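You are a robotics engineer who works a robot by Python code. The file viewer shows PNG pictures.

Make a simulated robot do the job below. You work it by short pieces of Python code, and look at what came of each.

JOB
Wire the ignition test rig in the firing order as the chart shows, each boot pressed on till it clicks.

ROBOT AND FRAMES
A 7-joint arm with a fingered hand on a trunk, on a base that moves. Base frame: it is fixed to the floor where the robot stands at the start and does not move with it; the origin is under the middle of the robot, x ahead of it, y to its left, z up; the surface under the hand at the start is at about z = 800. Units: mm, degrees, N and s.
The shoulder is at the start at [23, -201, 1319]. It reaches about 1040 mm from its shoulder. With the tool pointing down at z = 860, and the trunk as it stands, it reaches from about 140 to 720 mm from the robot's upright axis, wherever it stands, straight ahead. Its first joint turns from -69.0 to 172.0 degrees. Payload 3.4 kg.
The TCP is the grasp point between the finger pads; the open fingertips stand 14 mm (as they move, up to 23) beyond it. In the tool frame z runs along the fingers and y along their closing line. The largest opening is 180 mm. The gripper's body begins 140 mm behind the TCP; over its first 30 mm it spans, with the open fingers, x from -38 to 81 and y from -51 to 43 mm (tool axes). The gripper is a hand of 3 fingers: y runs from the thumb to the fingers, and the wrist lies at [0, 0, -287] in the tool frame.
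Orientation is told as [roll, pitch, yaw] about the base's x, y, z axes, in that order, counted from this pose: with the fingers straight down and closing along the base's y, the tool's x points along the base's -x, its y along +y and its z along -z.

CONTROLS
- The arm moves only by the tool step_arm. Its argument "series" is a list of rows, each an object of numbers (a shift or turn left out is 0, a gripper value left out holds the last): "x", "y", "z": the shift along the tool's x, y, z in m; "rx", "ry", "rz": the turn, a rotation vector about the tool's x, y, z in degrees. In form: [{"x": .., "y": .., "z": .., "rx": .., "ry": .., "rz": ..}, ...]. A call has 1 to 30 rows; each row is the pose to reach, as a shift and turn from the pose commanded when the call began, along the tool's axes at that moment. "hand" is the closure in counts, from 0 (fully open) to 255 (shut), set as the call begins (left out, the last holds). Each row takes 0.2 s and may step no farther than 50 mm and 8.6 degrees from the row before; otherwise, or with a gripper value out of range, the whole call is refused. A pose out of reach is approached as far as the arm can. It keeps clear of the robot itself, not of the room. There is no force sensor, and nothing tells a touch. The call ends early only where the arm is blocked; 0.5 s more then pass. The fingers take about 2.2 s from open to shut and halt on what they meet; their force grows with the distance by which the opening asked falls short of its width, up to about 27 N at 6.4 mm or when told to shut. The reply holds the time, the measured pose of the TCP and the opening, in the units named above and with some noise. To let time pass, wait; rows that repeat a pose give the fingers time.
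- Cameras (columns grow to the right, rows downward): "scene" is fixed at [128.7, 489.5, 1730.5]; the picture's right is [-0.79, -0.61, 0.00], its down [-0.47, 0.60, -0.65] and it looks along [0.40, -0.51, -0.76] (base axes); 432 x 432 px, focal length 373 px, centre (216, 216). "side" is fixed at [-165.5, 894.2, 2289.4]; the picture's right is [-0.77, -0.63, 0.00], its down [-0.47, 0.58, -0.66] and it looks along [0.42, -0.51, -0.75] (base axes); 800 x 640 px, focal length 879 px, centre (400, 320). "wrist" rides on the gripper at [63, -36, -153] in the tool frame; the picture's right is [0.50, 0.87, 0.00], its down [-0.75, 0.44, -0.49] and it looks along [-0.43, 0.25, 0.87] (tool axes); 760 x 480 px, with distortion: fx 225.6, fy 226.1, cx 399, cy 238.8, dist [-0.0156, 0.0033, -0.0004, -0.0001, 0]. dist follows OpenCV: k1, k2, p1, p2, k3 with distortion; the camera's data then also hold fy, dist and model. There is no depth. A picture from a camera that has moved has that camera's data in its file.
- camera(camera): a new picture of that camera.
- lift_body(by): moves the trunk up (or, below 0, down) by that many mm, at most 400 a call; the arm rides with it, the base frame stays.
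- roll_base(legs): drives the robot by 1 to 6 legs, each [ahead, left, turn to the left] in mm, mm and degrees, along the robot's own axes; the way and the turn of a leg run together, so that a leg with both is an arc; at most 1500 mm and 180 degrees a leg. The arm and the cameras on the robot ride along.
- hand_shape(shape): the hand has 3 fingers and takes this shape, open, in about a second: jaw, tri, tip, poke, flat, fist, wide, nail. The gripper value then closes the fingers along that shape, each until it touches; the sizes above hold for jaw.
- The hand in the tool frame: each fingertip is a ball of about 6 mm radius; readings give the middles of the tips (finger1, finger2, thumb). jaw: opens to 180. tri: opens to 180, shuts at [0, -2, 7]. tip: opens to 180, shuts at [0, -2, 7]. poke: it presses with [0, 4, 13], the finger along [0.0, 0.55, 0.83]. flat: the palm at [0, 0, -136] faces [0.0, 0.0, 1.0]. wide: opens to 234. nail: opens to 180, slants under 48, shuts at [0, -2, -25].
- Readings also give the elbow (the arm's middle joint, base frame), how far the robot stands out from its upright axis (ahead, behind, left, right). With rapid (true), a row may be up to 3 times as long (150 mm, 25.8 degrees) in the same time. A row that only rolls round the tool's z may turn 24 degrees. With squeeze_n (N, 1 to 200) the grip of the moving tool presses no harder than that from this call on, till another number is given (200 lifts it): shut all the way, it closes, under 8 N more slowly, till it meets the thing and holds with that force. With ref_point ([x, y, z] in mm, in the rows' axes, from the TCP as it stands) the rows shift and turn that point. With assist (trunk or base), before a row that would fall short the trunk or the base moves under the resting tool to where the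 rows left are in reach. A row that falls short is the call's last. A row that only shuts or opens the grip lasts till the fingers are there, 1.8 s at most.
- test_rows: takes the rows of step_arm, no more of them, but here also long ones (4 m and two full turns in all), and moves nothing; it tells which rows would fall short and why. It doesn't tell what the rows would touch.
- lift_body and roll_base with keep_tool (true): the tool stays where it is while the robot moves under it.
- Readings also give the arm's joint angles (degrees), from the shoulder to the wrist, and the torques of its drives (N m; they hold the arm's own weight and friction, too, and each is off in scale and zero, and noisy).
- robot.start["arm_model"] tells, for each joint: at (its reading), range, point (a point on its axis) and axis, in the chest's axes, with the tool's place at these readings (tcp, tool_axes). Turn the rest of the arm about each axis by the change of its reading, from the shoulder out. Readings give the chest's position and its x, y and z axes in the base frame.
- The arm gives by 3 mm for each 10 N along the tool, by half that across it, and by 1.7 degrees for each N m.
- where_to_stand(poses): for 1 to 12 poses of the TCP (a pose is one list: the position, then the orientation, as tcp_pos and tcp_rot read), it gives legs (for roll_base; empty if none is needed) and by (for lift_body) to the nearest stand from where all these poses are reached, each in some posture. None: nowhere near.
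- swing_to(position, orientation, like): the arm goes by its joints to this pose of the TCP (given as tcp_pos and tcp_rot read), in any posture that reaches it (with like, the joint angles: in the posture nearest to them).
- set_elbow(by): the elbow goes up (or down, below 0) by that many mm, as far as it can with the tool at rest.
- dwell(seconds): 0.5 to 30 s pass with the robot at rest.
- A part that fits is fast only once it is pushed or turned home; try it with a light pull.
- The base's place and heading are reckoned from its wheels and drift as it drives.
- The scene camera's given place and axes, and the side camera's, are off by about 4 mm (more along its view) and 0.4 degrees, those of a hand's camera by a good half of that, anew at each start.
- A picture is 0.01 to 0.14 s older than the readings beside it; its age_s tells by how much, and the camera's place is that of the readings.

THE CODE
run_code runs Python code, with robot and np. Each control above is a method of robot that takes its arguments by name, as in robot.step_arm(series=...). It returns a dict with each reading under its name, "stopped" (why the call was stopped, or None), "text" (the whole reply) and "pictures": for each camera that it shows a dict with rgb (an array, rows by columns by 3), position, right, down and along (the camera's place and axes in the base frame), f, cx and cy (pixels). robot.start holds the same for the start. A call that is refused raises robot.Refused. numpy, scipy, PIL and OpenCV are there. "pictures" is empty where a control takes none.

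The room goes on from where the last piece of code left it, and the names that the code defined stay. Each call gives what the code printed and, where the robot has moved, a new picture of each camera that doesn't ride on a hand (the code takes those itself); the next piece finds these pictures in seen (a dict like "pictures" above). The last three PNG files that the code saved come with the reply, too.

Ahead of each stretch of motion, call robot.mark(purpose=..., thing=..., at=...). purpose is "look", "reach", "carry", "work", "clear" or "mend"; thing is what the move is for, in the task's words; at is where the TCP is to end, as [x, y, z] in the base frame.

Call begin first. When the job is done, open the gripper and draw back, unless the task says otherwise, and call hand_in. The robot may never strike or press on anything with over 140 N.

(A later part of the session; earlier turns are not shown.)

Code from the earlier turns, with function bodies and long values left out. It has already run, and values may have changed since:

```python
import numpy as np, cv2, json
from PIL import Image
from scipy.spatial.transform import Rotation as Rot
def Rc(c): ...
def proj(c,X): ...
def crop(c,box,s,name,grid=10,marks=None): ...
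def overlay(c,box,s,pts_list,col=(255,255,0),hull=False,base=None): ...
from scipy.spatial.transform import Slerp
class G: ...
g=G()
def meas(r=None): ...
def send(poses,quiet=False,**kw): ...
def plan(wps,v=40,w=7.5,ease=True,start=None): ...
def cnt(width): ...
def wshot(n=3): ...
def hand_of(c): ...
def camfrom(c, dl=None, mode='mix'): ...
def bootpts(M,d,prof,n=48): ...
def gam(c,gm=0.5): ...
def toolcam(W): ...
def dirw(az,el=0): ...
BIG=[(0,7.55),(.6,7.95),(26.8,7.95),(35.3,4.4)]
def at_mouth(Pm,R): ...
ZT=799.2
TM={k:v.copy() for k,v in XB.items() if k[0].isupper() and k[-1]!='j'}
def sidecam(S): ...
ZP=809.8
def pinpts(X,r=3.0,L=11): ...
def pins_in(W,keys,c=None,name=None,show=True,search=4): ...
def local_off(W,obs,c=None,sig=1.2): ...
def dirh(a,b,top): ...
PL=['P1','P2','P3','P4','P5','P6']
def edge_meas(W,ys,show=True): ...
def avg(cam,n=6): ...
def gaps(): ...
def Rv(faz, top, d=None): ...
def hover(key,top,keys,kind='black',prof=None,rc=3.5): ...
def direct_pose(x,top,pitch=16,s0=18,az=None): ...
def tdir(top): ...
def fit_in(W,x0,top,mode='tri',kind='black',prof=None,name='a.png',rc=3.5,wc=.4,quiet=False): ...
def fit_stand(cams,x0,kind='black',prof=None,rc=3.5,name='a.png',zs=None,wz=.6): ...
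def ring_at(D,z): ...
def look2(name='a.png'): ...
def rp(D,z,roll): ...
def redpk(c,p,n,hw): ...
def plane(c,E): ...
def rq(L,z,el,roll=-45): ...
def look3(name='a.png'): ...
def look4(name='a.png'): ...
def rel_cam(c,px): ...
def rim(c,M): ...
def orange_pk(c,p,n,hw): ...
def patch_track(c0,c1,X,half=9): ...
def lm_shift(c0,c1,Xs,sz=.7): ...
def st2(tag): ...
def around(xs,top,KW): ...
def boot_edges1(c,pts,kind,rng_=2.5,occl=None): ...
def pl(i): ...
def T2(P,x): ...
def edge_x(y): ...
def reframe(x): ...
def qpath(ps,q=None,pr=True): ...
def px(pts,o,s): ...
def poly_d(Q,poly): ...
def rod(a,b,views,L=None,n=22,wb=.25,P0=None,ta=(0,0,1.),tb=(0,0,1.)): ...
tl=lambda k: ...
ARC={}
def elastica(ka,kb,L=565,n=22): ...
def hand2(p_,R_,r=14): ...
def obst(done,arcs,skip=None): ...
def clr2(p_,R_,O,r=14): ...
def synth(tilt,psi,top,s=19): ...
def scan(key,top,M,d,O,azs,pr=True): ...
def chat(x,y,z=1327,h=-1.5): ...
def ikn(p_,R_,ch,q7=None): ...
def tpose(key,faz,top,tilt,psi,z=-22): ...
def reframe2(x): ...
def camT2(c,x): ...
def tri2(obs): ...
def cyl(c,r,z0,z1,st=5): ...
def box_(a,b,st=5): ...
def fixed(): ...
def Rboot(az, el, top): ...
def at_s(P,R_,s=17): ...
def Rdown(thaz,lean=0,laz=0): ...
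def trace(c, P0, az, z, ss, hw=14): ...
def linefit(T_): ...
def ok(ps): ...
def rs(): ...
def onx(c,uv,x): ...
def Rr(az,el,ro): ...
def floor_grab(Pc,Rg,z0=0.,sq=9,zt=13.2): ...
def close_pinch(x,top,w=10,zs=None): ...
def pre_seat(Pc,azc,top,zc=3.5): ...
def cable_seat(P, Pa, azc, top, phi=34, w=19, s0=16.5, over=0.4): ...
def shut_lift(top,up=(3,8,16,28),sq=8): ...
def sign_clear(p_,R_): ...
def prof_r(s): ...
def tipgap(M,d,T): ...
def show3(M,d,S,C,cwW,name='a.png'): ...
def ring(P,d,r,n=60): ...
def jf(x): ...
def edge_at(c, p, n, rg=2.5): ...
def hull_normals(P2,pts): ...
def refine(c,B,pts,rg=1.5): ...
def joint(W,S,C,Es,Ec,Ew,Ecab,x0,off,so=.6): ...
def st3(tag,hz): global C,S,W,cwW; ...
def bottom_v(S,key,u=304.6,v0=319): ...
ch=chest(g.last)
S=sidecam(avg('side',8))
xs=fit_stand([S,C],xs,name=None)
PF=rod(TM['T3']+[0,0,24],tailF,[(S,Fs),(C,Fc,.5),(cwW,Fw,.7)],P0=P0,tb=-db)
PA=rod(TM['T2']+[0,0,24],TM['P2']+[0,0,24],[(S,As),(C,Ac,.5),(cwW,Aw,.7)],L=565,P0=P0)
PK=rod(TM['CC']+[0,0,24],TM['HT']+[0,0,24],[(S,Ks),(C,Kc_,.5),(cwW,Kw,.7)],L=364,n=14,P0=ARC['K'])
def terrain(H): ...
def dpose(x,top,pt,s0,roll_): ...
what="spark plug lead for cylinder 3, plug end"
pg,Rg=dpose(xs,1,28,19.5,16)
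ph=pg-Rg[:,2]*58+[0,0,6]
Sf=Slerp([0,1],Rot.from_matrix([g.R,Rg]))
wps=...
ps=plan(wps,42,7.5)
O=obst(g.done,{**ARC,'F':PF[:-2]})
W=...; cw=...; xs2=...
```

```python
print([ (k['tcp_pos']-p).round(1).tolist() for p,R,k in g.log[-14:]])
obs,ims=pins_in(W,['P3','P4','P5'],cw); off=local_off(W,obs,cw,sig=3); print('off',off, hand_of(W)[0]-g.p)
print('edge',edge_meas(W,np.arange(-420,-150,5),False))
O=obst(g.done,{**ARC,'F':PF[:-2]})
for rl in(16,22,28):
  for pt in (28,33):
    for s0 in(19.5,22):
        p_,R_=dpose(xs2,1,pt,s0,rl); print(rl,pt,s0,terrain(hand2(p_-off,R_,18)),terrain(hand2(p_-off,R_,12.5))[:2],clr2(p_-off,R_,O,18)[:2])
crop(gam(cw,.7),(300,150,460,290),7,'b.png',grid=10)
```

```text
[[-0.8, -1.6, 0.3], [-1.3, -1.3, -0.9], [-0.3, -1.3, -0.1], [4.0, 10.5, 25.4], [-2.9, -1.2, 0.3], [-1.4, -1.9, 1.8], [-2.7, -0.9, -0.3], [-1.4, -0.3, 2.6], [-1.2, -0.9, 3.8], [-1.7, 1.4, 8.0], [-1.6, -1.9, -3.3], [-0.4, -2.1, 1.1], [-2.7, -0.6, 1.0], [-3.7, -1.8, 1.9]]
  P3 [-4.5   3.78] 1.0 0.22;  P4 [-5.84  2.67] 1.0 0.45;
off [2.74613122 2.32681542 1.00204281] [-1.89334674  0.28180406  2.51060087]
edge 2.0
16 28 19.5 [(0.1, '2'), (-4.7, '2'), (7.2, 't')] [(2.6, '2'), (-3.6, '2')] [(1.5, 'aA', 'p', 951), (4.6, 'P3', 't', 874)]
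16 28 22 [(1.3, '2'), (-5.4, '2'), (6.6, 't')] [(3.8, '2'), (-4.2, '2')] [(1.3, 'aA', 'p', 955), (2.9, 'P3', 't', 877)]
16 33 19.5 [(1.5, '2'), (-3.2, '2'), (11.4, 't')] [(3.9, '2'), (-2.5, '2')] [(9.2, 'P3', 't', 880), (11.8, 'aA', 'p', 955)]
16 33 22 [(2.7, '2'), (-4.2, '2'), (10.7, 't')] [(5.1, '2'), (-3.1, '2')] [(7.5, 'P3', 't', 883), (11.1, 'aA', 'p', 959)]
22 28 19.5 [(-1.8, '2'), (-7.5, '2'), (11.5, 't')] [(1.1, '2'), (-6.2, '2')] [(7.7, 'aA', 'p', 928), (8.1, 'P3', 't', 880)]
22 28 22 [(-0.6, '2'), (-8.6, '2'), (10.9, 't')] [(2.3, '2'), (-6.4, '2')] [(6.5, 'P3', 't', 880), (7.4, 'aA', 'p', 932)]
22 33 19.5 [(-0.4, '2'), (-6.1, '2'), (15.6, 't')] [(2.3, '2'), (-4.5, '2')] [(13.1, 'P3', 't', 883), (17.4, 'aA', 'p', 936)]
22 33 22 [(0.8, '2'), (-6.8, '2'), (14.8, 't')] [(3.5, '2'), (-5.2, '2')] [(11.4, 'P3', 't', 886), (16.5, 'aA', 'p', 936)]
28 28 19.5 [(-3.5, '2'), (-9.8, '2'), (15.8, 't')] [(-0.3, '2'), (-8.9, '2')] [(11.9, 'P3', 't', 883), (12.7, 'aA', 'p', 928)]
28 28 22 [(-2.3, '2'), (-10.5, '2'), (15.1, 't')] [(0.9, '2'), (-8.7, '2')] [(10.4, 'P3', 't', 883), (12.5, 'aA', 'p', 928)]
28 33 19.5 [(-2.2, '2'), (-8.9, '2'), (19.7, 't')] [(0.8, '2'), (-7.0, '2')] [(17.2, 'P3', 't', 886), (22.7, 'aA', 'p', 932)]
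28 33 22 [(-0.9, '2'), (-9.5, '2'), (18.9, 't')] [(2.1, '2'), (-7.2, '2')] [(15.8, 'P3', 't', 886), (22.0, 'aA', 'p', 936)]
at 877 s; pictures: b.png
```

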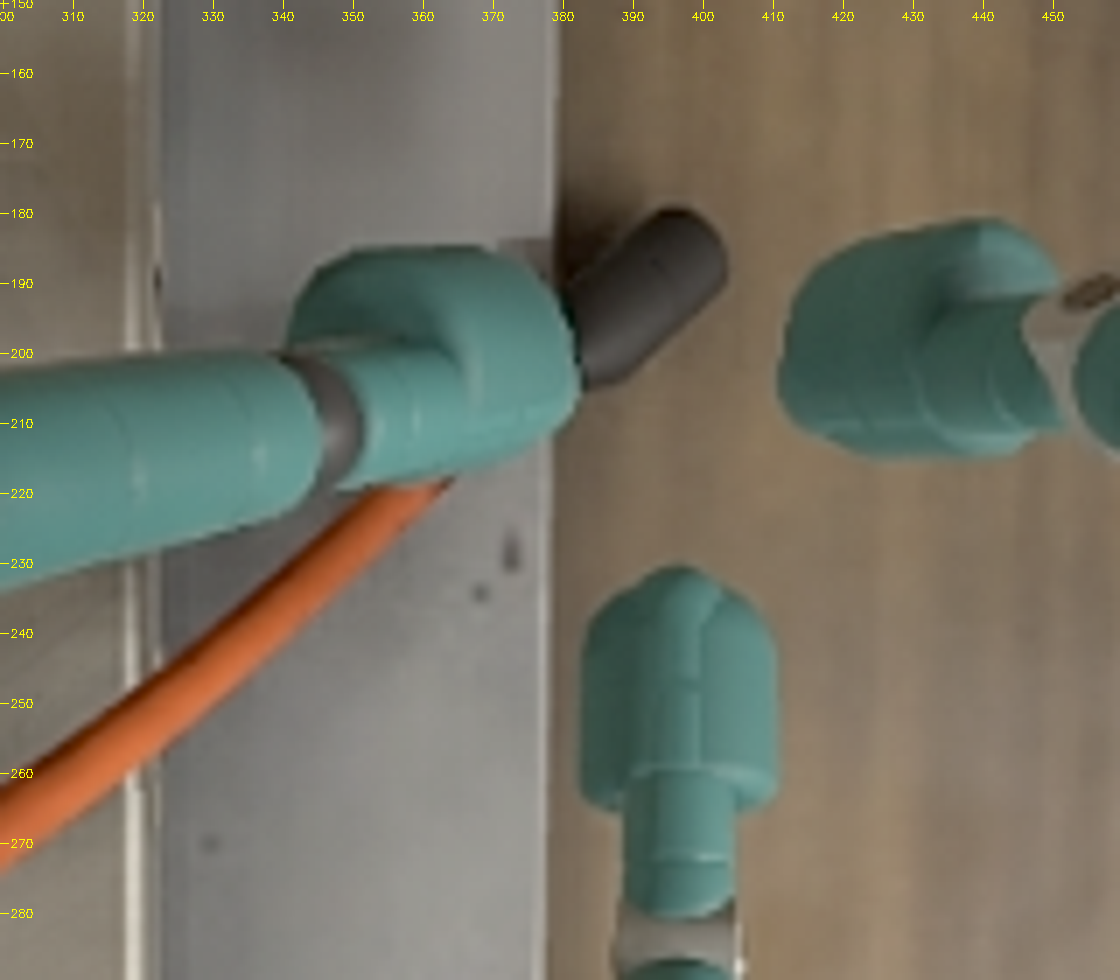

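```python
res=[]
for rl in range(-4,17,4):
  for pt in (28,33,38):
    for s0 in(14,16.5,19,21.5):
        p_,R_=dpose(xs2,1,pt,s0,rl); t=terrain(hand2(p_-off*[1,1,0],R_,17)); t2=terrain(hand2(p_-off*[1,1,0],R_,12.5)); res.append((min(t[0][0],t[1][0]),rl,pt,s0,t,t2[:2],clr2(p_-off,R_,O,17)[:2]))
res.sort(key=lambda r:-r[0])
for pt in(28,33,38):
    for r in [r for r in res if r[2]==pt][:5]: print(r)
```

```text
(-2.1, 8, 28, 21.5, [(4.9, '2'), (-2.1, 't'), (2.3, 't')], [(6.6, '2'), (-1.4, 't')], [(-8.6, 'aA', 'p', 959), (-0.5, 'P3', 't', 874)])
(-2.4, 12, 28, 19, [(2.6, '2'), (-2.4, 't'), (5.7, 't')], [(4.4, '2'), (-1.9, 't')], [(-3.2, 'aA', 'p', 955), (3.1, 'P3', 't', 874)])
(-2.8, 12, 28, 21.5, [(3.8, '2'), (-2.8, '2'), (5.2, 't')], [(5.7, '2'), (-2.1, '2')], [(-3.6, 'aA', 'p', 955), (1.4, 'P3', 't', 874)])
(-3.0, 4, 28, 21.5, [(5.8, '2'), (-3.0, 't'), (-0.4, 't')], [(7.2, '2'), (-2.1, 't')], [(-13.6, 'aA', 'p', 959), (-2.0, 'P3', 't', 874)])
(-3.0, 16, 28, 16.5, [(0.1, '2'), (-3.0, '2'), (9.1, 't')], [(2.1, '2'), (-2.4, 't')], [(1.9, 'aA', 'p', 951), (6.9, 'P3', 't', 877)])
(-1.5, 8, 33, 21.5, [(5.6, '2'), (-1.5, 't'), (6.5, 't')], [(7.1, '2'), (-0.9, 't')], [(1.5, 'aA', 'p', 963), (3.4, 'P3', 't', 877)])
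(-1.7, 12, 33, 19, [(3.5, '2'), (-1.7, 't'), (9.9, 't')], [(5.2, '2'), (-1.4, 't')], [(7.1, 'aA', 'p', 959), (7.5, 'P3', 't', 877)])
(-1.8, 12, 33, 21.5, [(4.8, '2'), (-1.8, '2'), (9.3, 't')], [(6.5, '2'), (-1.0, '2')], [(5.8, 'P3', 't', 880), (6.3, 'aA', 'p', 959)])
(-2.0, 16, 33, 16.5, [(1.5, '2'), (-2.0, 't'), (13.5, 't')], [(3.4, '2'), (-1.9, 't')], [(11.8, 'P3', 't', 880), (12.7, 'aA', 'p', 955)])
(-2.4, 4, 33, 21.5, [(6.4, '2'), (-2.4, 't'), (3.8, 't')], [(7.7, '2'), (-1.6, 't')], [(-3.2, 'aA', 'p', 963), (1.2, 'P3', 't', 874)])
(-0.6, 12, 38, 21.5, [(5.4, '2'), (-0.6, '2'), (13.1, 't')], [(7.0, '2'), (0.2, '2')], [(10.6, 'P3', 't', 883), (18.3, 'aA', 'p', 963)])
(-0.8, 8, 38, 21.5, [(6.2, '2'), (-0.8, 't'), (10.4, 't')], [(7.6, '2'), (-0.4, 't')], [(8.1, 'P3', 't', 880), (13.8, 'aA', 'p', 963)])
(-1.1, 12, 38, 19, [(4.2, '2'), (-1.1, 't'), (13.9, 't')], [(5.7, '2'), (-0.9, 't')], [(12.5, 'P3', 't', 883), (19.4, 'aA', 'p', 963)])
(-1.3, 16, 38, 16.5, [(2.2, '2'), (-1.3, 't'), (17.5, 't')], [(3.9, '2'), (-1.5, 't')], [(16.9, 'P3', 't', 883), (25.0, 'aA', 'p', 959)])
(-1.4, 16, 38, 19, [(3.4, '2'), (-1.4, '2'), (16.6, 't')], [(5.2, '2'), (-0.7, '2')], [(15.1, 'P3', 't', 886), (23.9, 'aA', 'p', 940)])
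at 877 s; pictures: none, as the robot has not moved
```

```python
pg,Rg=dpose(xs2,1,33,19.5,12); e=(W['tp']-W['cp'])/2; pg=pg-e*[1,1,.5]+[0,0,.8]
Sf=Slerp([0,1],Rot.from_matrix([g.R,Rg])); d0=g.p-pg; ax_=-Rg[:,2]; al=d0@ax_; lat=d0-ax_*al
ps=[(pg+ax_*al*a+lat*a*a,Sf(1-a*a).as_matrix()) for a in (.8,.52,.27,.1,0)]
print([(terrain(hand2(a[0]-off,a[1],17))[1],clr2(a[0]-off,a[1],O,17)[0][:3]) for a in ps])
r0=g.last
if ok(ps):
    robot.mark(purpose="reach",thing=what,at=list(pg.round())); send(ps,hand=cnt(23))
    W2,x2,b=around(xs2,1,{}); crop(gam(W2,.7),(320,160,470,290),6,'b.png',grid=0)
```

```text
[((37.2, '2'), (11.7, 'aA', 't')), ((21.3, '2'), (11.7, 'P3', 't')), ((7.9, '2'), (4.3, 'P3', 't')), ((-0.3, '2'), (3.8, 'P3', 't')), ((-3.0, '2'), (5.4, 'P3', 't'))]
t 878.8 pos [ 614.  -282.   827.1] err [ 0.6 -1.1  5.2] rot [-0.2 -0.4 -0.3] w 23.8 stop None
  q [81.7, 34.7, -117.6, 32.9, -89.6, 83.5, 32.3] tau [19.77, 2.34, 4.29, 0.05, 1.13, -0.01, -0.01] elbow [381.6, -157.1, 1237.2] tips [[15.1, 8.8, 7.2], [-15.2, 8.8, 7.1], [-0.1, -16.4, 5.0]] chest [63.1, 253.6, 1303.5]
mouth [ 594.9 -293.9  805.9] az,el [-147.  -30.] tail [ 620.5 -277.3  823.6] [26]
[ 9.4  7.  26.8 32.8  1.2] s [13.3 27.3 29.4] dist [15.6 15.8 15.7] centre [ 1.3  0.1 -0.7] F [ 4.2  1.3 12.3]
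at 879 s; pictures: scene, side, a.png, b.png
```

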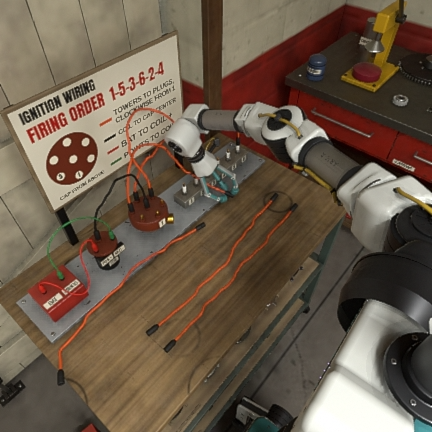

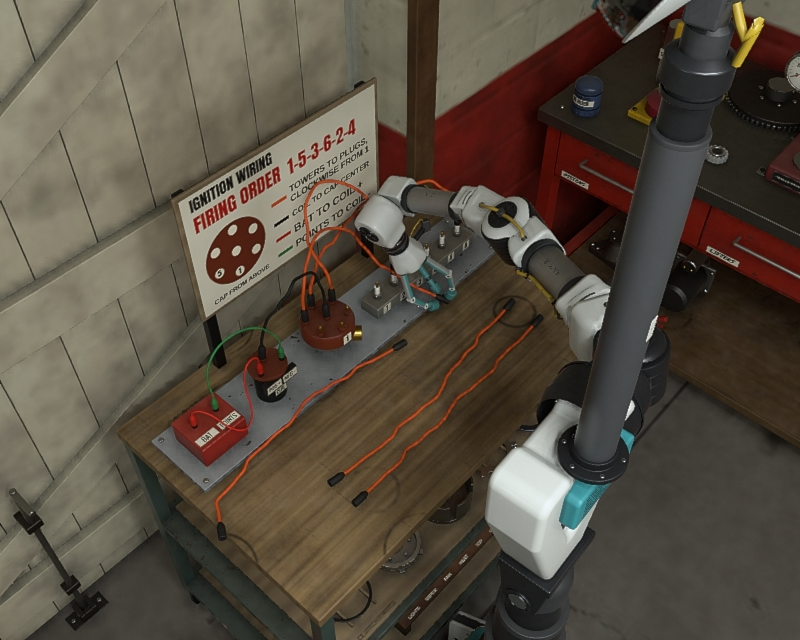

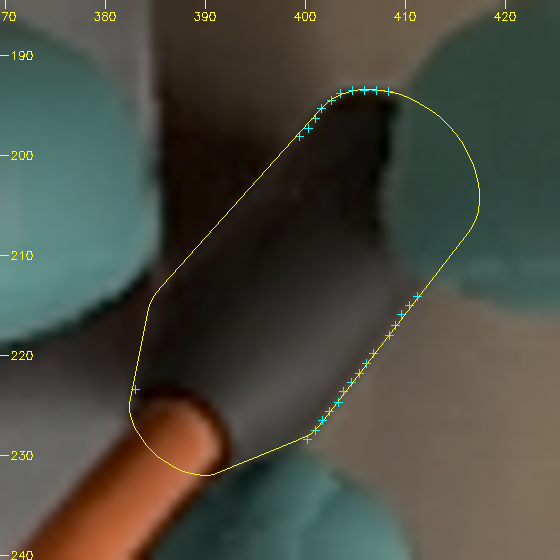

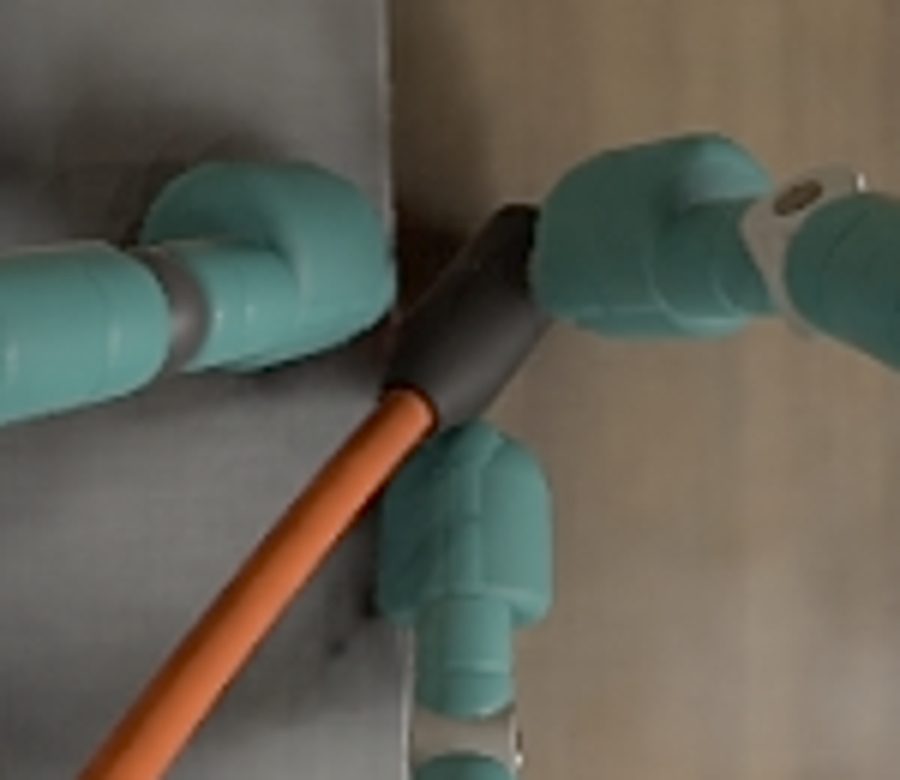

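```python
pm,Rm=meas(); pmix=(pm+g.p)/2; eo=edge_meas(W2,np.arange(-420,-150,5),False); print('edge',eo)
o2=np.array([eo,0,0])
print('now(meas)',terrain(hand2(pm-o2,Rm,17.3))[:2],'now(mix)',terrain(hand2(pmix-o2,Rm,17.3))[:2],'cmd',terrain(hand2(g.p-o2,Rm,17.3))[:2])
res=[]
for rl in range(12,33,4):
  for pt in (33,38):
    for s0 in(15,17,19):
        p_,R_=dpose(x2,1,pt,s0,rl); t=terrain(hand2(p_-o2,R_,16)); t2=terrain(hand2(p_-o2,R_,13)); res.append((min(t[0][0],t[1][0]),rl,pt,s0,t[:2],t2[:2],(p_-pmix).round(1)))
res.sort(key=lambda r:-r[0])
for r in res[:14]: print(r)
```

```text
edge 2.0
now(meas) [(9.1, '2'), (0.3, '2')] now(mix) [(6.5, '2'), (-1.6, '2')] cmd [(3.9, '2'), (-3.1, '2')]
(-0.8, 12, 38, 19, [(4.9, '2'), (-0.8, 't')], [(5.9, '2'), (-0.7, 't')], array([-3.3, -1.3, -2.7]))
(-1.2, 16, 38, 17, [(3.1, '2'), (-1.2, '2')], [(4.3, '2'), (-1.0, 't')], array([-4.9, -2. , -3.7]))
(-1.5, 12, 33, 19, [(4.2, '2'), (-1.5, '2')], [(5.4, '2'), (-1.2, 't')], array([-2.8, -1.1, -2.9]))
(-1.8, 12, 38, 17, [(3.9, '2'), (-1.8, 't')], [(4.9, '2'), (-1.7, 't')], array([-4.7, -2.3, -3.7]))
(-1.8, 20, 38, 15, [(1.5, '2'), (-1.8, '2')], [(2.7, '2'), (-1.2, 't')], array([-6.4, -2.7, -4.8]))
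(-1.9, 16, 38, 15, [(2.1, '2'), (-1.9, 't')], [(3.3, '2'), (-2.0, 't')], array([-6.3, -2.9, -4.7]))
(-1.9, 16, 38, 19, [(4.1, '2'), (-1.9, '2')], [(5.3, '2'), (-1.3, '2')], array([-3.4, -1. , -2.7]))
(-2.3, 16, 33, 17, [(2.5, '2'), (-2.3, '2')], [(3.8, '2'), (-1.8, '2')], array([-4.3, -1.8, -4. ]))
(-2.4, 12, 33, 17, [(3.2, '2'), (-2.4, 't')], [(4.4, '2'), (-2.2, 't')], array([-4.2, -2. , -3.9]))
(-2.5, 16, 33, 15, [(1.5, '2'), (-2.5, 't')], [(2.8, '2'), (-2.5, 't')], array([-5.8, -2.8, -5. ]))
(-2.6, 20, 38, 17, [(2.5, '2'), (-2.6, '2')], [(3.7, '2'), (-2.0, '2')], array([-5. , -1.7, -3.8]))
(-2.8, 12, 38, 15, [(2.9, '2'), (-2.8, 't')], [(3.9, '2'), (-2.7, 't')], array([-6.2, -3.2, -4.7]))
(-3.0, 16, 33, 19, [(3.5, '2'), (-3.0, '2')], [(4.8, '2'), (-2.4, '2')], array([-2.9, -0.9, -3. ]))
(-3.4, 12, 33, 15, [(2.2, '2'), (-3.4, 't')], [(3.4, '2'), (-3.2, 't')], array([-5.7, -3. , -4.9]))
at 879 s; pictures: none, as the robot has not moved
```

```python
print(hand_of(W2)[0].round(1),pm,g.p.round(1))
for mode in('mix','meas','cam'):
    c=camfrom(W2,mode=mode); xx=fit_stand([c],x2,name=None); ct=toolcam(W2); A=Rc(ct)@Rc(c).T; M_=A@(xx[:3]-np.array(c['position']))+np.array(ct['position']); d_=A@dirw(xx[3],xx[4])
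    tp=np.array(g.last['fingertips']); rv=(tp-M_)-np.outer((tp-M_)@d_,d_); up=tdir(1)-d_*(tdir(1)@d_); up/=np.linalg.norm(up)
    print(mode,'s',(-(tp-M_)@d_).round(1),'up',(rv@up).round(1),'side',(rv@np.cross(up,d_)).round(1))
Image.fromarray(gam(W2,.85)['rgb']).save('b.png')
```

```text
[ 612.6 -279.9  827.6] [ 614.  -282.   827.1] [ 613.4 -280.9  821.9]
mouth [ 594.9 -293.9  805.9] az,el [-147.2  -30.5] tail [ 620.5 -277.4  823.8] [27]
mix s [13.4 27.2 29.5] up [15.5 -6.9 -4.9] side [  0.7 -14.4  14.9]
mouth [ 594.1 -294.8  806.2] az,el [-145.4  -26.7] tail [ 620.1 -276.9  822.1] [27]
meas s [14.5 30.1 31.1] up [17.6 -3.4 -2.1] side [  2.4 -12.8  16.6]
mouth [ 592.4 -292.8  806.3] az,el [-144.9  -25.1] tail [ 618.6 -274.5  821.3] [26]
cam s [14.4 30.8 31.3] up [18.2 -2.3 -1.3] side [  2.9 -12.2  17.2]
at 879 s; pictures: b.png
```

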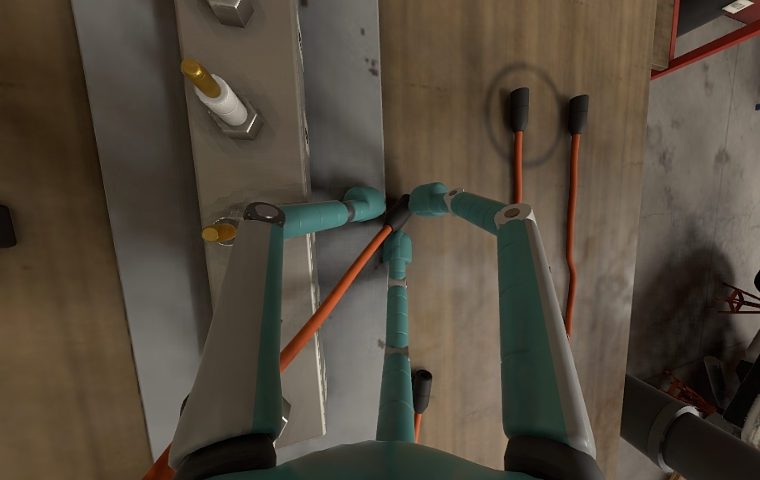

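```python
p0,Rg=g.p.copy(),g.R; g.bx=b.copy(); g.top=1
send([(p0+v,Rg) for v in ([-1,-.6,.8],[-1.8,-1.1,1.5],[-2,-1.2,1.8],[-2,-1.2,2.2])],hand=255,squeeze_n=6,quiet=True); print(g.last['gripper_width'],g.last['fingertips'],(meas()[0]-g.p).round(1))
robot.mark(purpose="carry",thing=what,at=[699,-293,895])
send([(p0+v,Rg) for v in ([-3,-1.5,5],[-8,-2.5,9],[-14,-3,11])],quiet=True)
W=wshot(3); fit_in(W,g.bx,1,'tri',name='a.png'); print(gaps(),g.last['gripper_width'],g.last['fingertips'],(meas()[0]-g.p).round(1)); crop(gam(W,.7),(320,160,470,290),6,'b.png',grid=0)
```

```text
16.8 [[10.2, 5.3, 6.2], [-11.6, 6.3, 7.3], [-0.2, -12.4, 5.4]] [-0.5 -1.   2.9]
mouth [ 7.76  4.67 28.24] pitch,yaw [30.5 -0.1] n 29 3 rms 0.25 s [17.6 26.2 27.5] dist [13.  11.5 11. ] under [16.  9.]
[104. 155. 101.] 16.0 [[9.5, 6.2, 6.5], [-11.6, 6.3, 7.3], [-0.2, -12.4, 5.4]] [-0.8 -1.3  0.3]
at 882 s; pictures: scene, side, a.png, b.png
```

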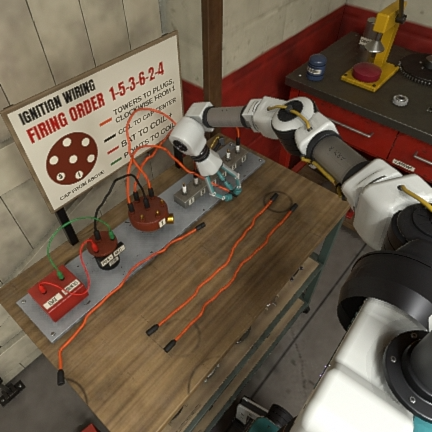

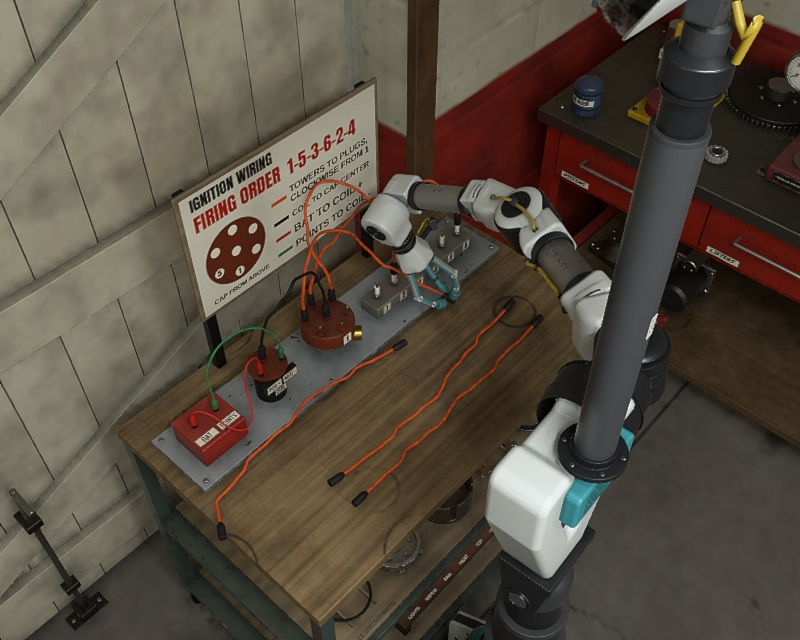

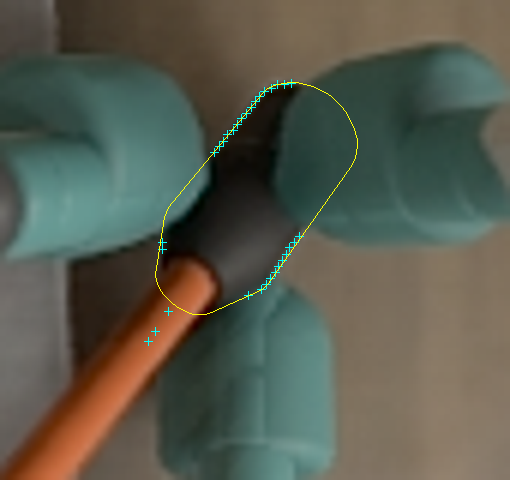

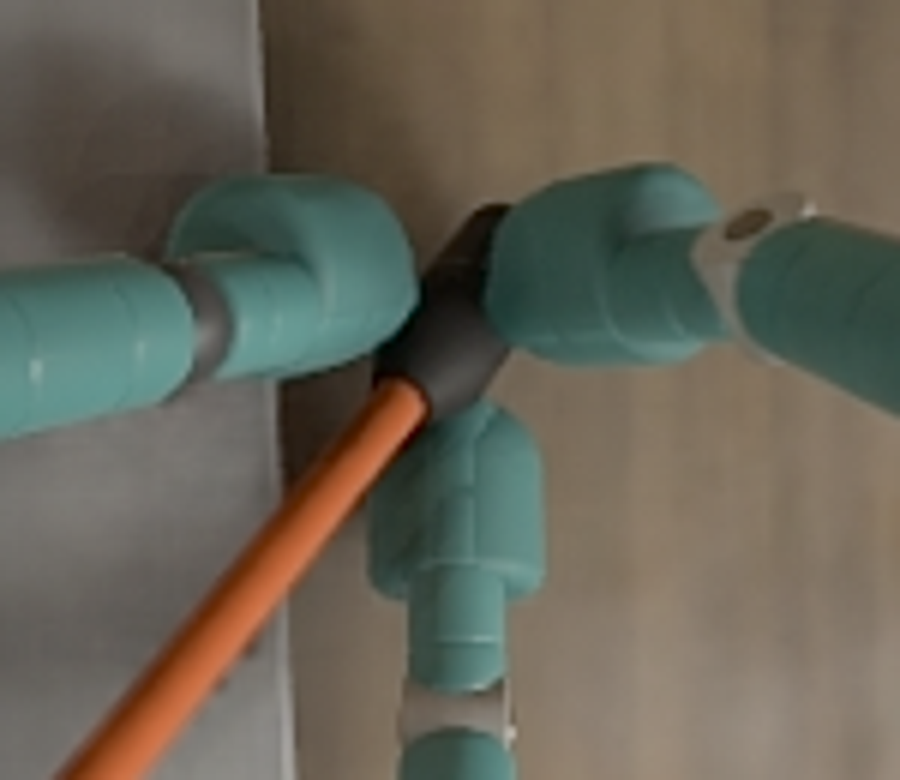

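```python
pm,Rm=meas(); pmix=(pm+g.p)/2; Mw=pmix+Rm@g.M; dw=Rm@g.d; az_=np.degrees(np.arctan2(dw[1],dw[0])); el_=np.degrees(np.arcsin(dw[2])); print(Mw.round(1),az_,el_)
eo=edge_meas(W,np.arange(-420,-150,5),False); print(eo); o2=np.array([eo,0,0])
for sh in(0,6,10,14):
    xn=np.r_[Mw[:2]+dirw(180)[:2]*sh,ZT+7.95*np.cos(np.radians(el_)),az_,el_]
    for rl,pt,s0 in((12,30,19),(6,30,19),(6,33,19.5)):
        p_,R_=dpose(xn,1,pt,s0,rl); print(sh,rl,pt,terrain(hand2(p_-o2,R_,16.5))[:2],clr2(p_,R_,O,16.5)[:2],(p_-pmix).round(1))
```

```text
[ 582.3 -297.7  812.3] -144.93504083946948 -31.803673588063088
2.5
0 12 30 [(4.5, '2'), (0.8, 't')] [(15.2, 'aA', 'p', 959), (17.6, 'P3', 't', 880)] [ -1.1  -1.4 -11. ]
0 6 30 [(5.6, '2'), (-0.9, 't')] [(9.1, 'aA', 'p', 959), (14.1, 'P3', 't', 880)] [ -0.9  -1.7 -10.9]
0 6 33 [(6.3, '2'), (-0.3, 't')] [(16.5, 'aA', 'p', 963), (16.6, 'P3', 't', 880)] [ -0.9  -1.6 -10.5]
6 12 30 [(4.5, '2'), (2.5, 't')] [(20.8, 'aA', 'p', 959), (23.6, 'P3', 't', 880)] [ -7.1  -1.4 -11. ]
6 6 30 [(5.6, '2'), (0.3, 't')] [(14.8, 'aA', 'p', 959), (20.1, 'P3', 't', 880)] [ -6.9  -1.7 -10.9]
6 6 33 [(6.3, '2'), (1.4, 't')] [(22.3, 'aA', 'p', 963), (22.6, 'P3', 't', 880)] [ -6.9  -1.6 -10.5]
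10 12 30 [(4.5, '2'), (3.5, 't')] [(24.5, 'aA', 'p', 955), (27.6, 'P3', 't', 883)] [-11.1  -1.4 -11. ]
10 6 30 [(5.6, '2'), (1.3, 't')] [(18.6, 'aA', 'p', 959), (24.1, 'P3', 't', 883)] [-10.9  -1.7 -10.9]
10 6 33 [(6.3, '2'), (2.3, 't')] [(26.1, 'aA', 'p', 959), (26.6, 'P3', 't', 880)] [-10.9  -1.6 -10.5]
14 12 30 [(4.5, '2'), (5.5, 't')] [(28.3, 'aA', 'p', 955), (31.6, 'P3', 't', 883)] [-15.1  -1.4 -11. ]
14 6 30 [(5.6, '2'), (3.4, 't')] [(22.5, 'aA', 'p', 959), (28.0, 'P3', 't', 883)] [-14.9  -1.7 -10.9]
14 6 33 [(6.3, '2'), (4.2, 't')] [(29.9, 'aA', 'p', 959), (30.6, 'P3', 't', 880)] [-14.9  -1.6 -10.5]
at 882 s; pictures: none, as the robot has not moved
```

```python
xn=np.r_[Mw[:2]+[-11,0],ZT+6.9,az_,-29]; pf,Rf=dpose(xn,1,31,19,13); e=(pm-g.p)/2; pf=pf-e; p0=g.p.copy(); r0=g.last
robot.mark(purpose="mend",thing=what,at=list(pf.round()))
p1=p0+[-11,0,ZT+6.6-Mw[2]]
send([(p0+(p1-p0)*[.7,.7,.4],g.R),(p1,g.R)],quiet=True); Sf=Slerp([0,1],Rot.from_matrix([g.R,Rf]))
send([(p1+(pf-p1)*a,Sf(a).as_matrix()) for a in(.05,.3,.65,1,1)],hand=cnt(22))
W2,x2,b=around(xn,1,{}); crop(gam(W2,.7),(320,160,470,290),6,'b.png',grid=0)
def rel(b,top):
    M_,d_=b[:3],dirh(b[3],b[4],top); tp=np.array(g.last['fingertips']); rv=(tp-M_)-np.outer((tp-M_)@d_,d_); up=tdir(top)-d_*(tdir(top)@d_); up/=np.linalg.norm(up)
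    print('s',(-(tp-M_)@d_).round(1),'up',(rv@up).round(1),'side',(rv@np.cross(up,d_)).round(1))
rel(b,1)
```

```text
t 884.2 pos [ 584.9 -287.5  822.1] err [-2.9 -2.7  1. ] rot [-0.1  0.  -0.1] w 18.4 stop None
  q [82.8, 38.0, -119.2, 40.7, -91.7, 84.3, 37.0] tau [26.86, 0.93, 5.93, -0.64, 0.74, 0.05, 0.05] elbow [369.4, -177.3, 1244.7] tips [[11.8, 6.6, 6.7], [-14.9, 6.7, 8.5], [-0.4, -14.5, 7.1]] chest [63.5, 253.0, 1302.7]
mouth [ 570.3 -295.3  805.7] az,el [-154.8  -32.9] tail [ 597.1 -282.7  824.9] [27]
[ 5.9  6.6 22.8 28.6  9. ] s [12.  19.2 23.5] dist [12.2 16.3 13.3] centre [-1.  -0.2  0.5] F [ 0.6 -0.   2. ]
s [12.  19.2 23.5] up [ 12.2 -10.1  -5.5] side [  0.1 -12.8  12.1]
at 884 s; pictures: scene, side, a.png, b.png
```

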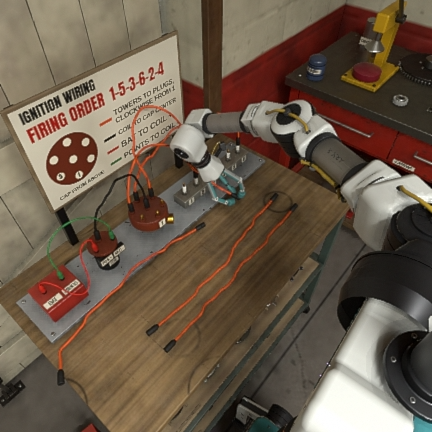

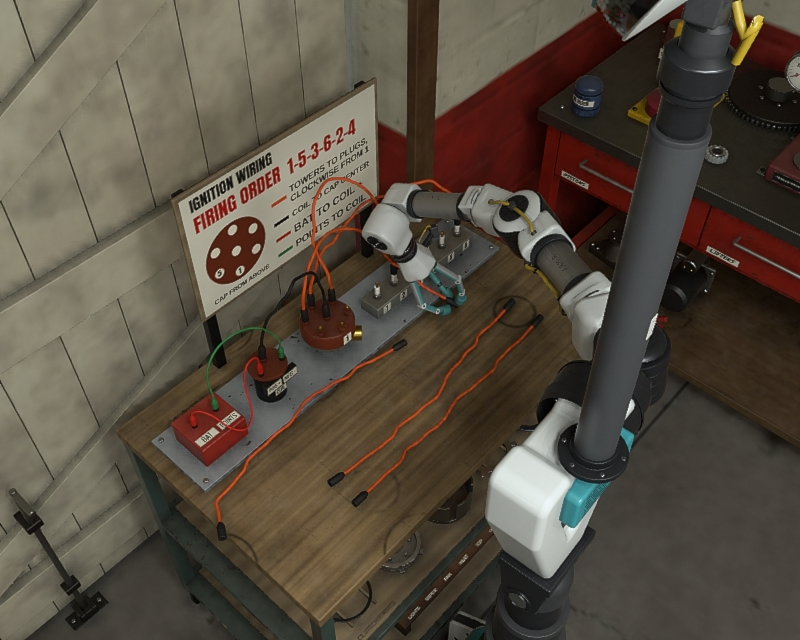

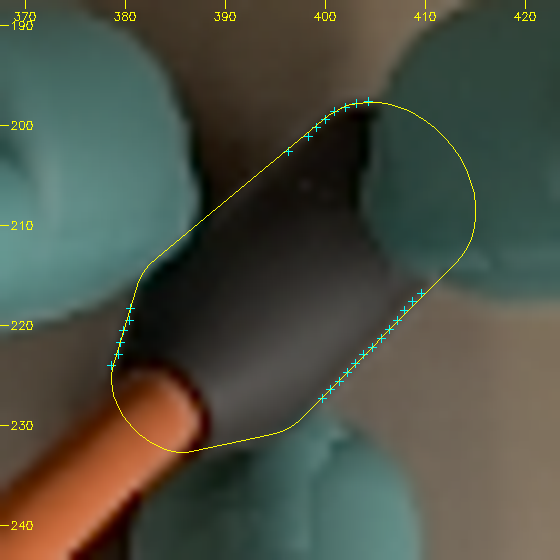

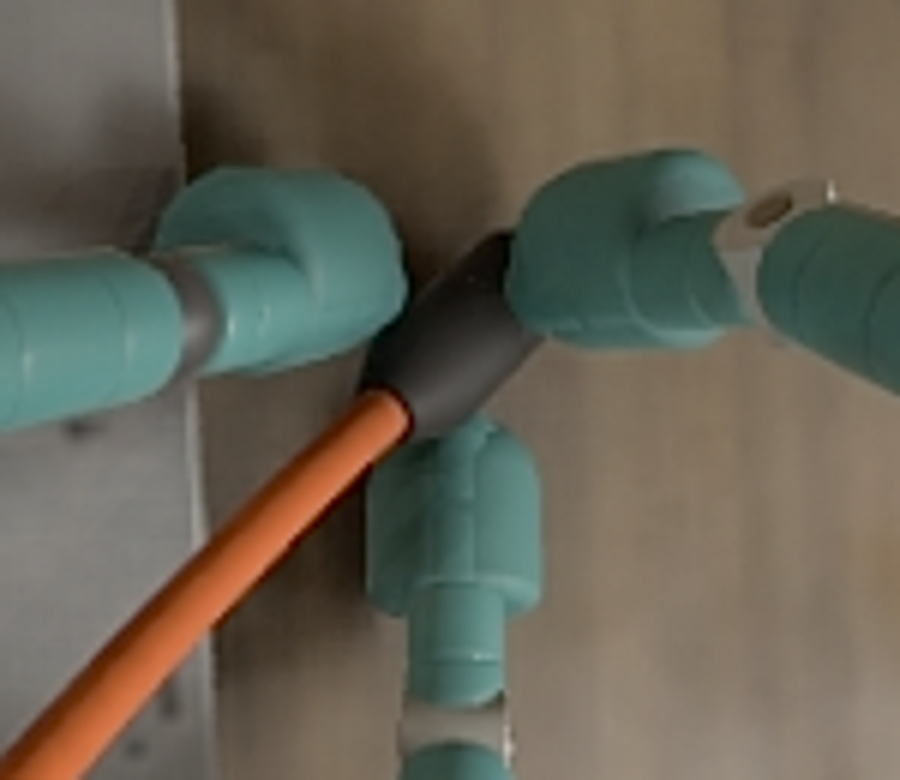

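```python
g.bx=b.copy()
robot.mark(purpose="carry",thing=what,at=[699,-293,895])
print(shut_lift(1,up=(3,8,16,26))); crop(gam(wshot(2),.7),(320,160,470,290),6,'b.png',grid=0)
pm,Rm=meas(); print(Rm@g.d)
O=obst(g.done,ARC,'P3')
for faz in range(185,236,10):
    R_=Rv(faz,1); p_=at_mouth(TM['P3']+[0,0,-11],R_)[0]; print(faz,ikn(p_,R_,ch),round(np.degrees(Rot.from_matrix(R_@g.R.T).magnitude())),clr2(p_,R_,O)[:3])
```

```text
shut w 12.6
mouth [ 4.16  5.82 24.85] pitch,yaw [22.3  5.6] n 30 6 rms 0.11 s [15.1 20.2 23.3] dist [11.3 11.3 11.4] under [16. 35.]
w 13.6 [[9.9, 5.3, 6.9], [-11.1, 6.1, 7.4], [-0.1, -11.4, 5.9]] gaps [128. 129. 102.]
True
[-0.67198959 -0.39769397 -0.62471553]
185 ([77, 64, -90, 64, -93, 53, 54], np.float64(0.0)) 54 [(0.6, 'aA', '2', 940), (9.4, 'P2', '2', 907), (32.1, 'P4', 't', 886)]
195 ([76, 64, -90, 61, -86, 52, 38], np.float64(0.0)) 52 [(6.2, 'aA', '2', 936), (9.7, 'P2', '2', 907), (34.5, 'P4', 't', 886)]
205 ([75, 64, -90, 58, -79, 53, 22], np.float64(0.0)) 51 [(11.6, 'aA', '2', 928), (11.7, 'P2', '2', 907), (34.9, 'P4', '1', 886)]
215 ([75, 63, -90, 53, -72, 56, 6], np.float64(0.0)) 53 [(14.8, 'P2', '2', 907), (17.4, 'aA', '2', 920), (30.4, 'P4', '1', 886)]
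225 ([74, 61, -90, 47, -67, 59, -9], np.float64(0.0)) 56 [(18.8, 'P2', '2', 907), (22.4, 'aA', '2', 916), (25.1, 'P4', '1', 886)]
235 ([74, 57, -90, 39, -62, 65, -24], np.float64(0.0)) 60 [(13.0, 'aC', 'p', 1021), (19.6, 'P4', '1', 886), (23.2, 'P2', '2', 907)]
at 887 s; pictures: scene, side, a.png, b.png
```

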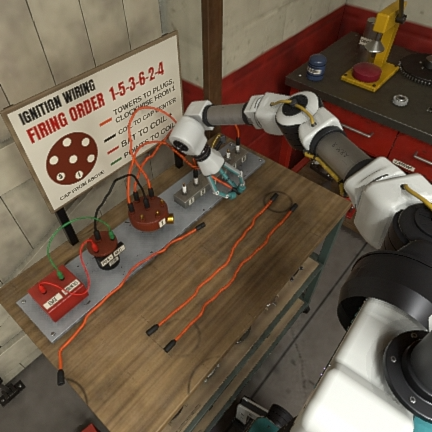

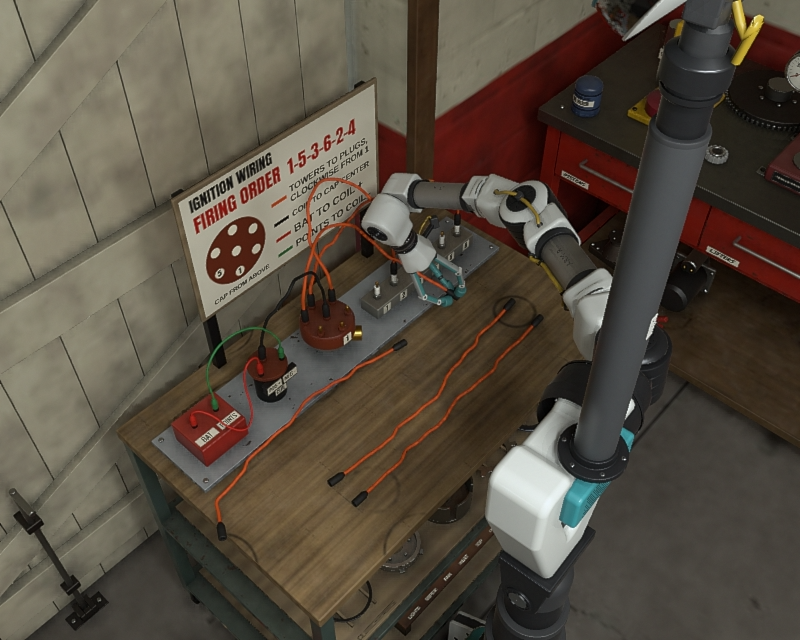

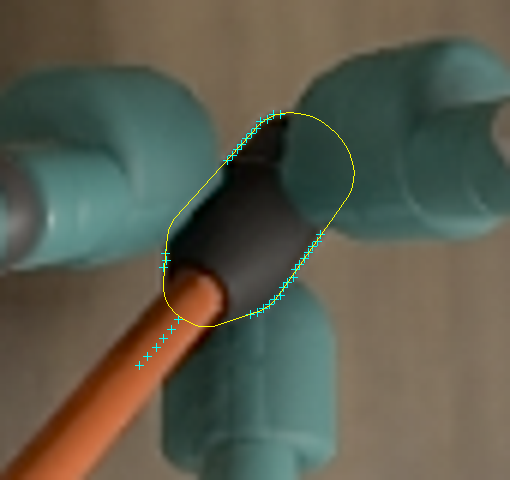

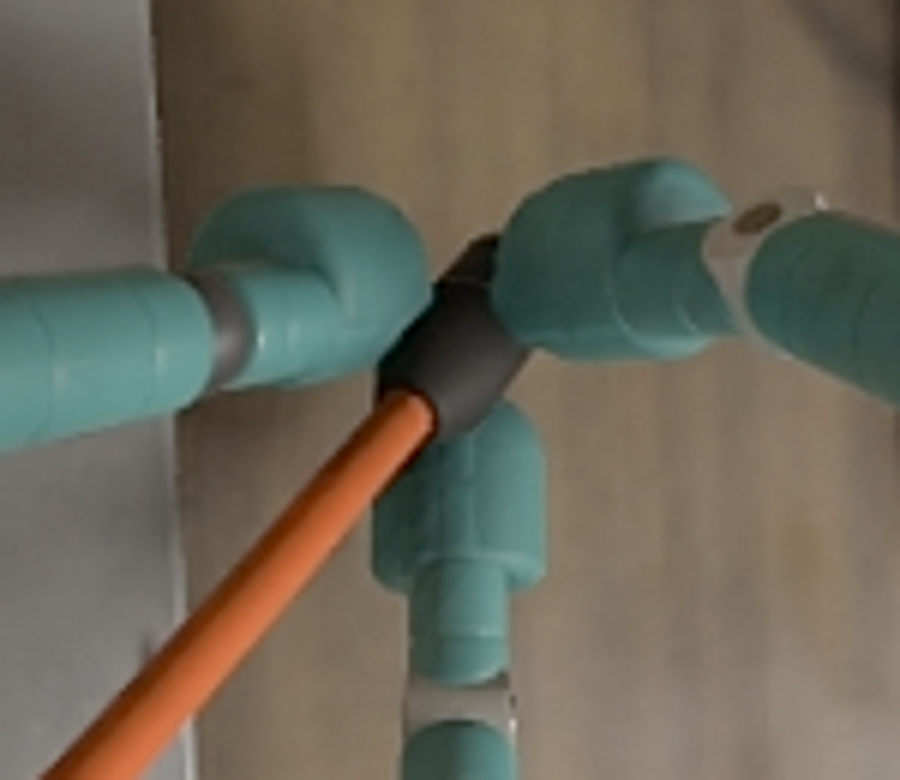

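```python
Rb=Rv(215,1); Sf=Slerp([0,1],Rot.from_matrix([g.R,Rb]))
wps=[at_mouth(m_,Sf(u).as_matrix()) for m_,u in (([572,-298,875],.3),([595,-302,925],.7),([650,-299,938],.97),(TM['P3']+[2,2,30],1))]
ps=plan(wps,22,5); print(len(ps),[clr2(*a,O)[0][:2] for a in ps])
if ok(ps):
    send(ps); print(hover('P3',1,PL)); Image.fromarray(gam(g.W,.85)['rgb']).save('b.png')
```

```text
15 [(40.0, 'aA'), (58.0, 'aA'), (73.5, 'P4'), (79.2, 'P4'), (85.3, 'P4'), (89.7, 'P4'), (93.6, 'P4'), (93.2, 'aC'), (86.6, 'aC'), (73.3, 'aC'), (58.5, 'aC'), (44.0, 'aC'), (30.5, 'aC'), (21.1, 'aA'), (16.5, 'aA')]
t 890.4 pos [ 696.1 -294.5  944.2] err [-2.6 -1.5  0.4] rot [-0.1 -0.1 -0.1] w 13.5 stop None
  q [89.4, 64.7, -106.3, 58.2, -67.7, 55.3, 9.4] tau [21.53, 0.41, 8.53, 0.76, 1.2, -0.39, 0.12] elbow [238.0, -290.0, 1287.8] tips [[9.9, 5.3, 6.9], [-11.1, 6.1, 7.4], [-0.1, -11.4, 5.9]] chest [63.3, 249.3, 1302.2]
mouth [ 3.58  5.26 24.76] pitch,yaw [20.   4.9] n 27 6 rms 0.15 s [15.1 19.7 22.7] dist [11.4 11.3 11.5] under [17. 36.]
  P4 [-6.    3.09] 0.93 0.53;
off [4.27 2.49 0.88] mouth-target [-2.86 -1.03 29.71] axis [ 0.041  0.011 -0.999] gaps [129. 128. 103.] w 13.5
True
at 891 s; pictures: scene, side, h.png, b.png
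```

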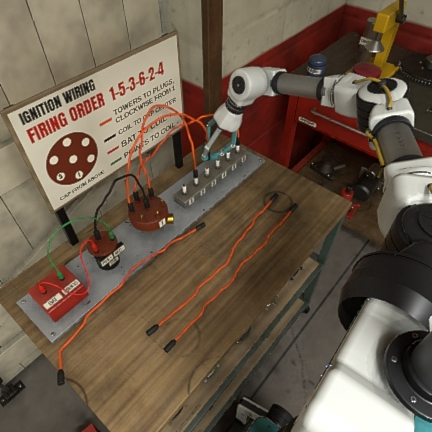

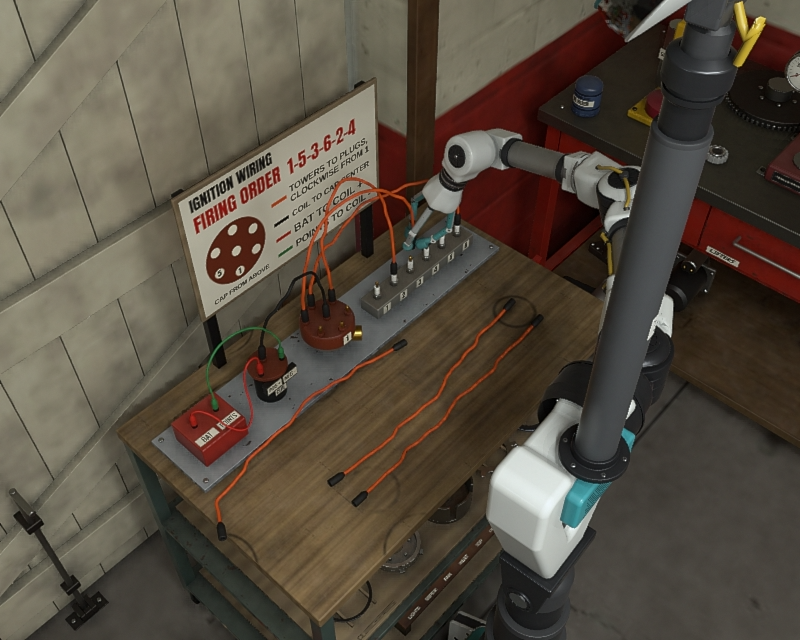

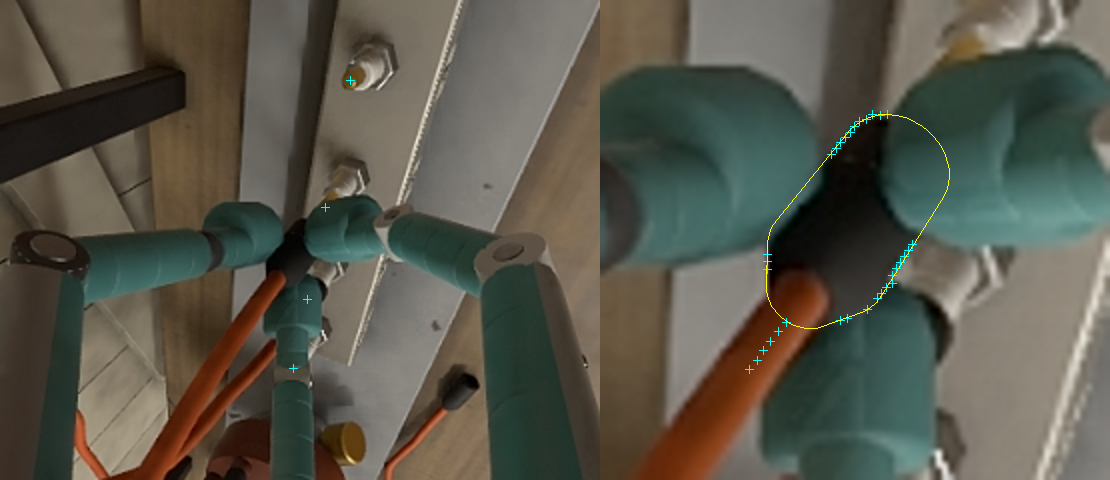

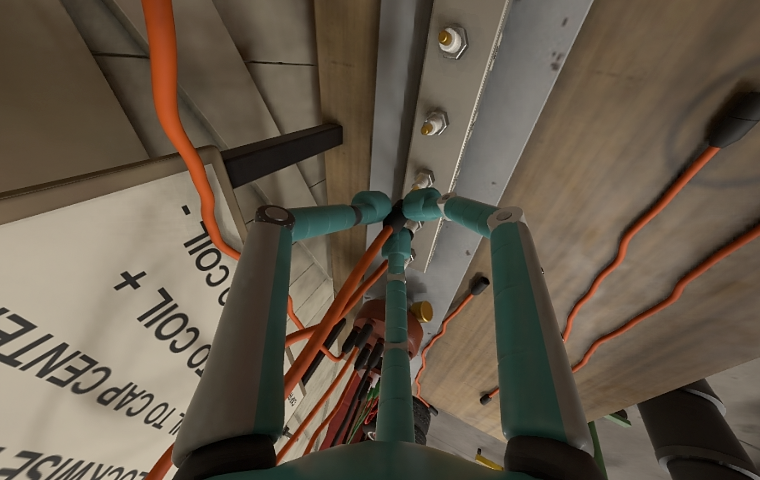

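```python
W=g.W; c=camfrom(W); obs,ims=pins_in(W,['P4','P5'],c,search=11); off=local_off(W,obs,c,sig=4); print('off',off.round(2), [(proj(c,TM[k]+off)-obs[k]).round(2) for k in obs])
box=(385,160,460,235); im=overlay(c,box,10,[pinpts(TM['P3']+off,3.1,11)],hull=True,base=crop(gam(c,.7),box,10,None,grid=10))
S=sidecam(avg('side',6)); box=(395,230,430,275); im2=overlay(S,box,16,[pinpts(TM['P3'],3.1,11),bootpts(g.mo-off,W['tR']@g.d,BIG)],hull=True,base=crop(gam(S,.7),box,16,None,grid=5))
Image.fromarray(im).save('a.png'); Image.fromarray(im2).save('b.png'); Image.fromarray(np.hstack(ims)).save('c.png')
```

```text
P4 [-6.14  3.17] 0.89 0.43;  P5 [-8.33  6.06] 1.0 0.13;
off [ 4.86  2.83 -0.31] [array([-0.13, -0.01]), array([0.12, 0.  ])]
at 891 s; pictures: a.png, b.png, c.png
```

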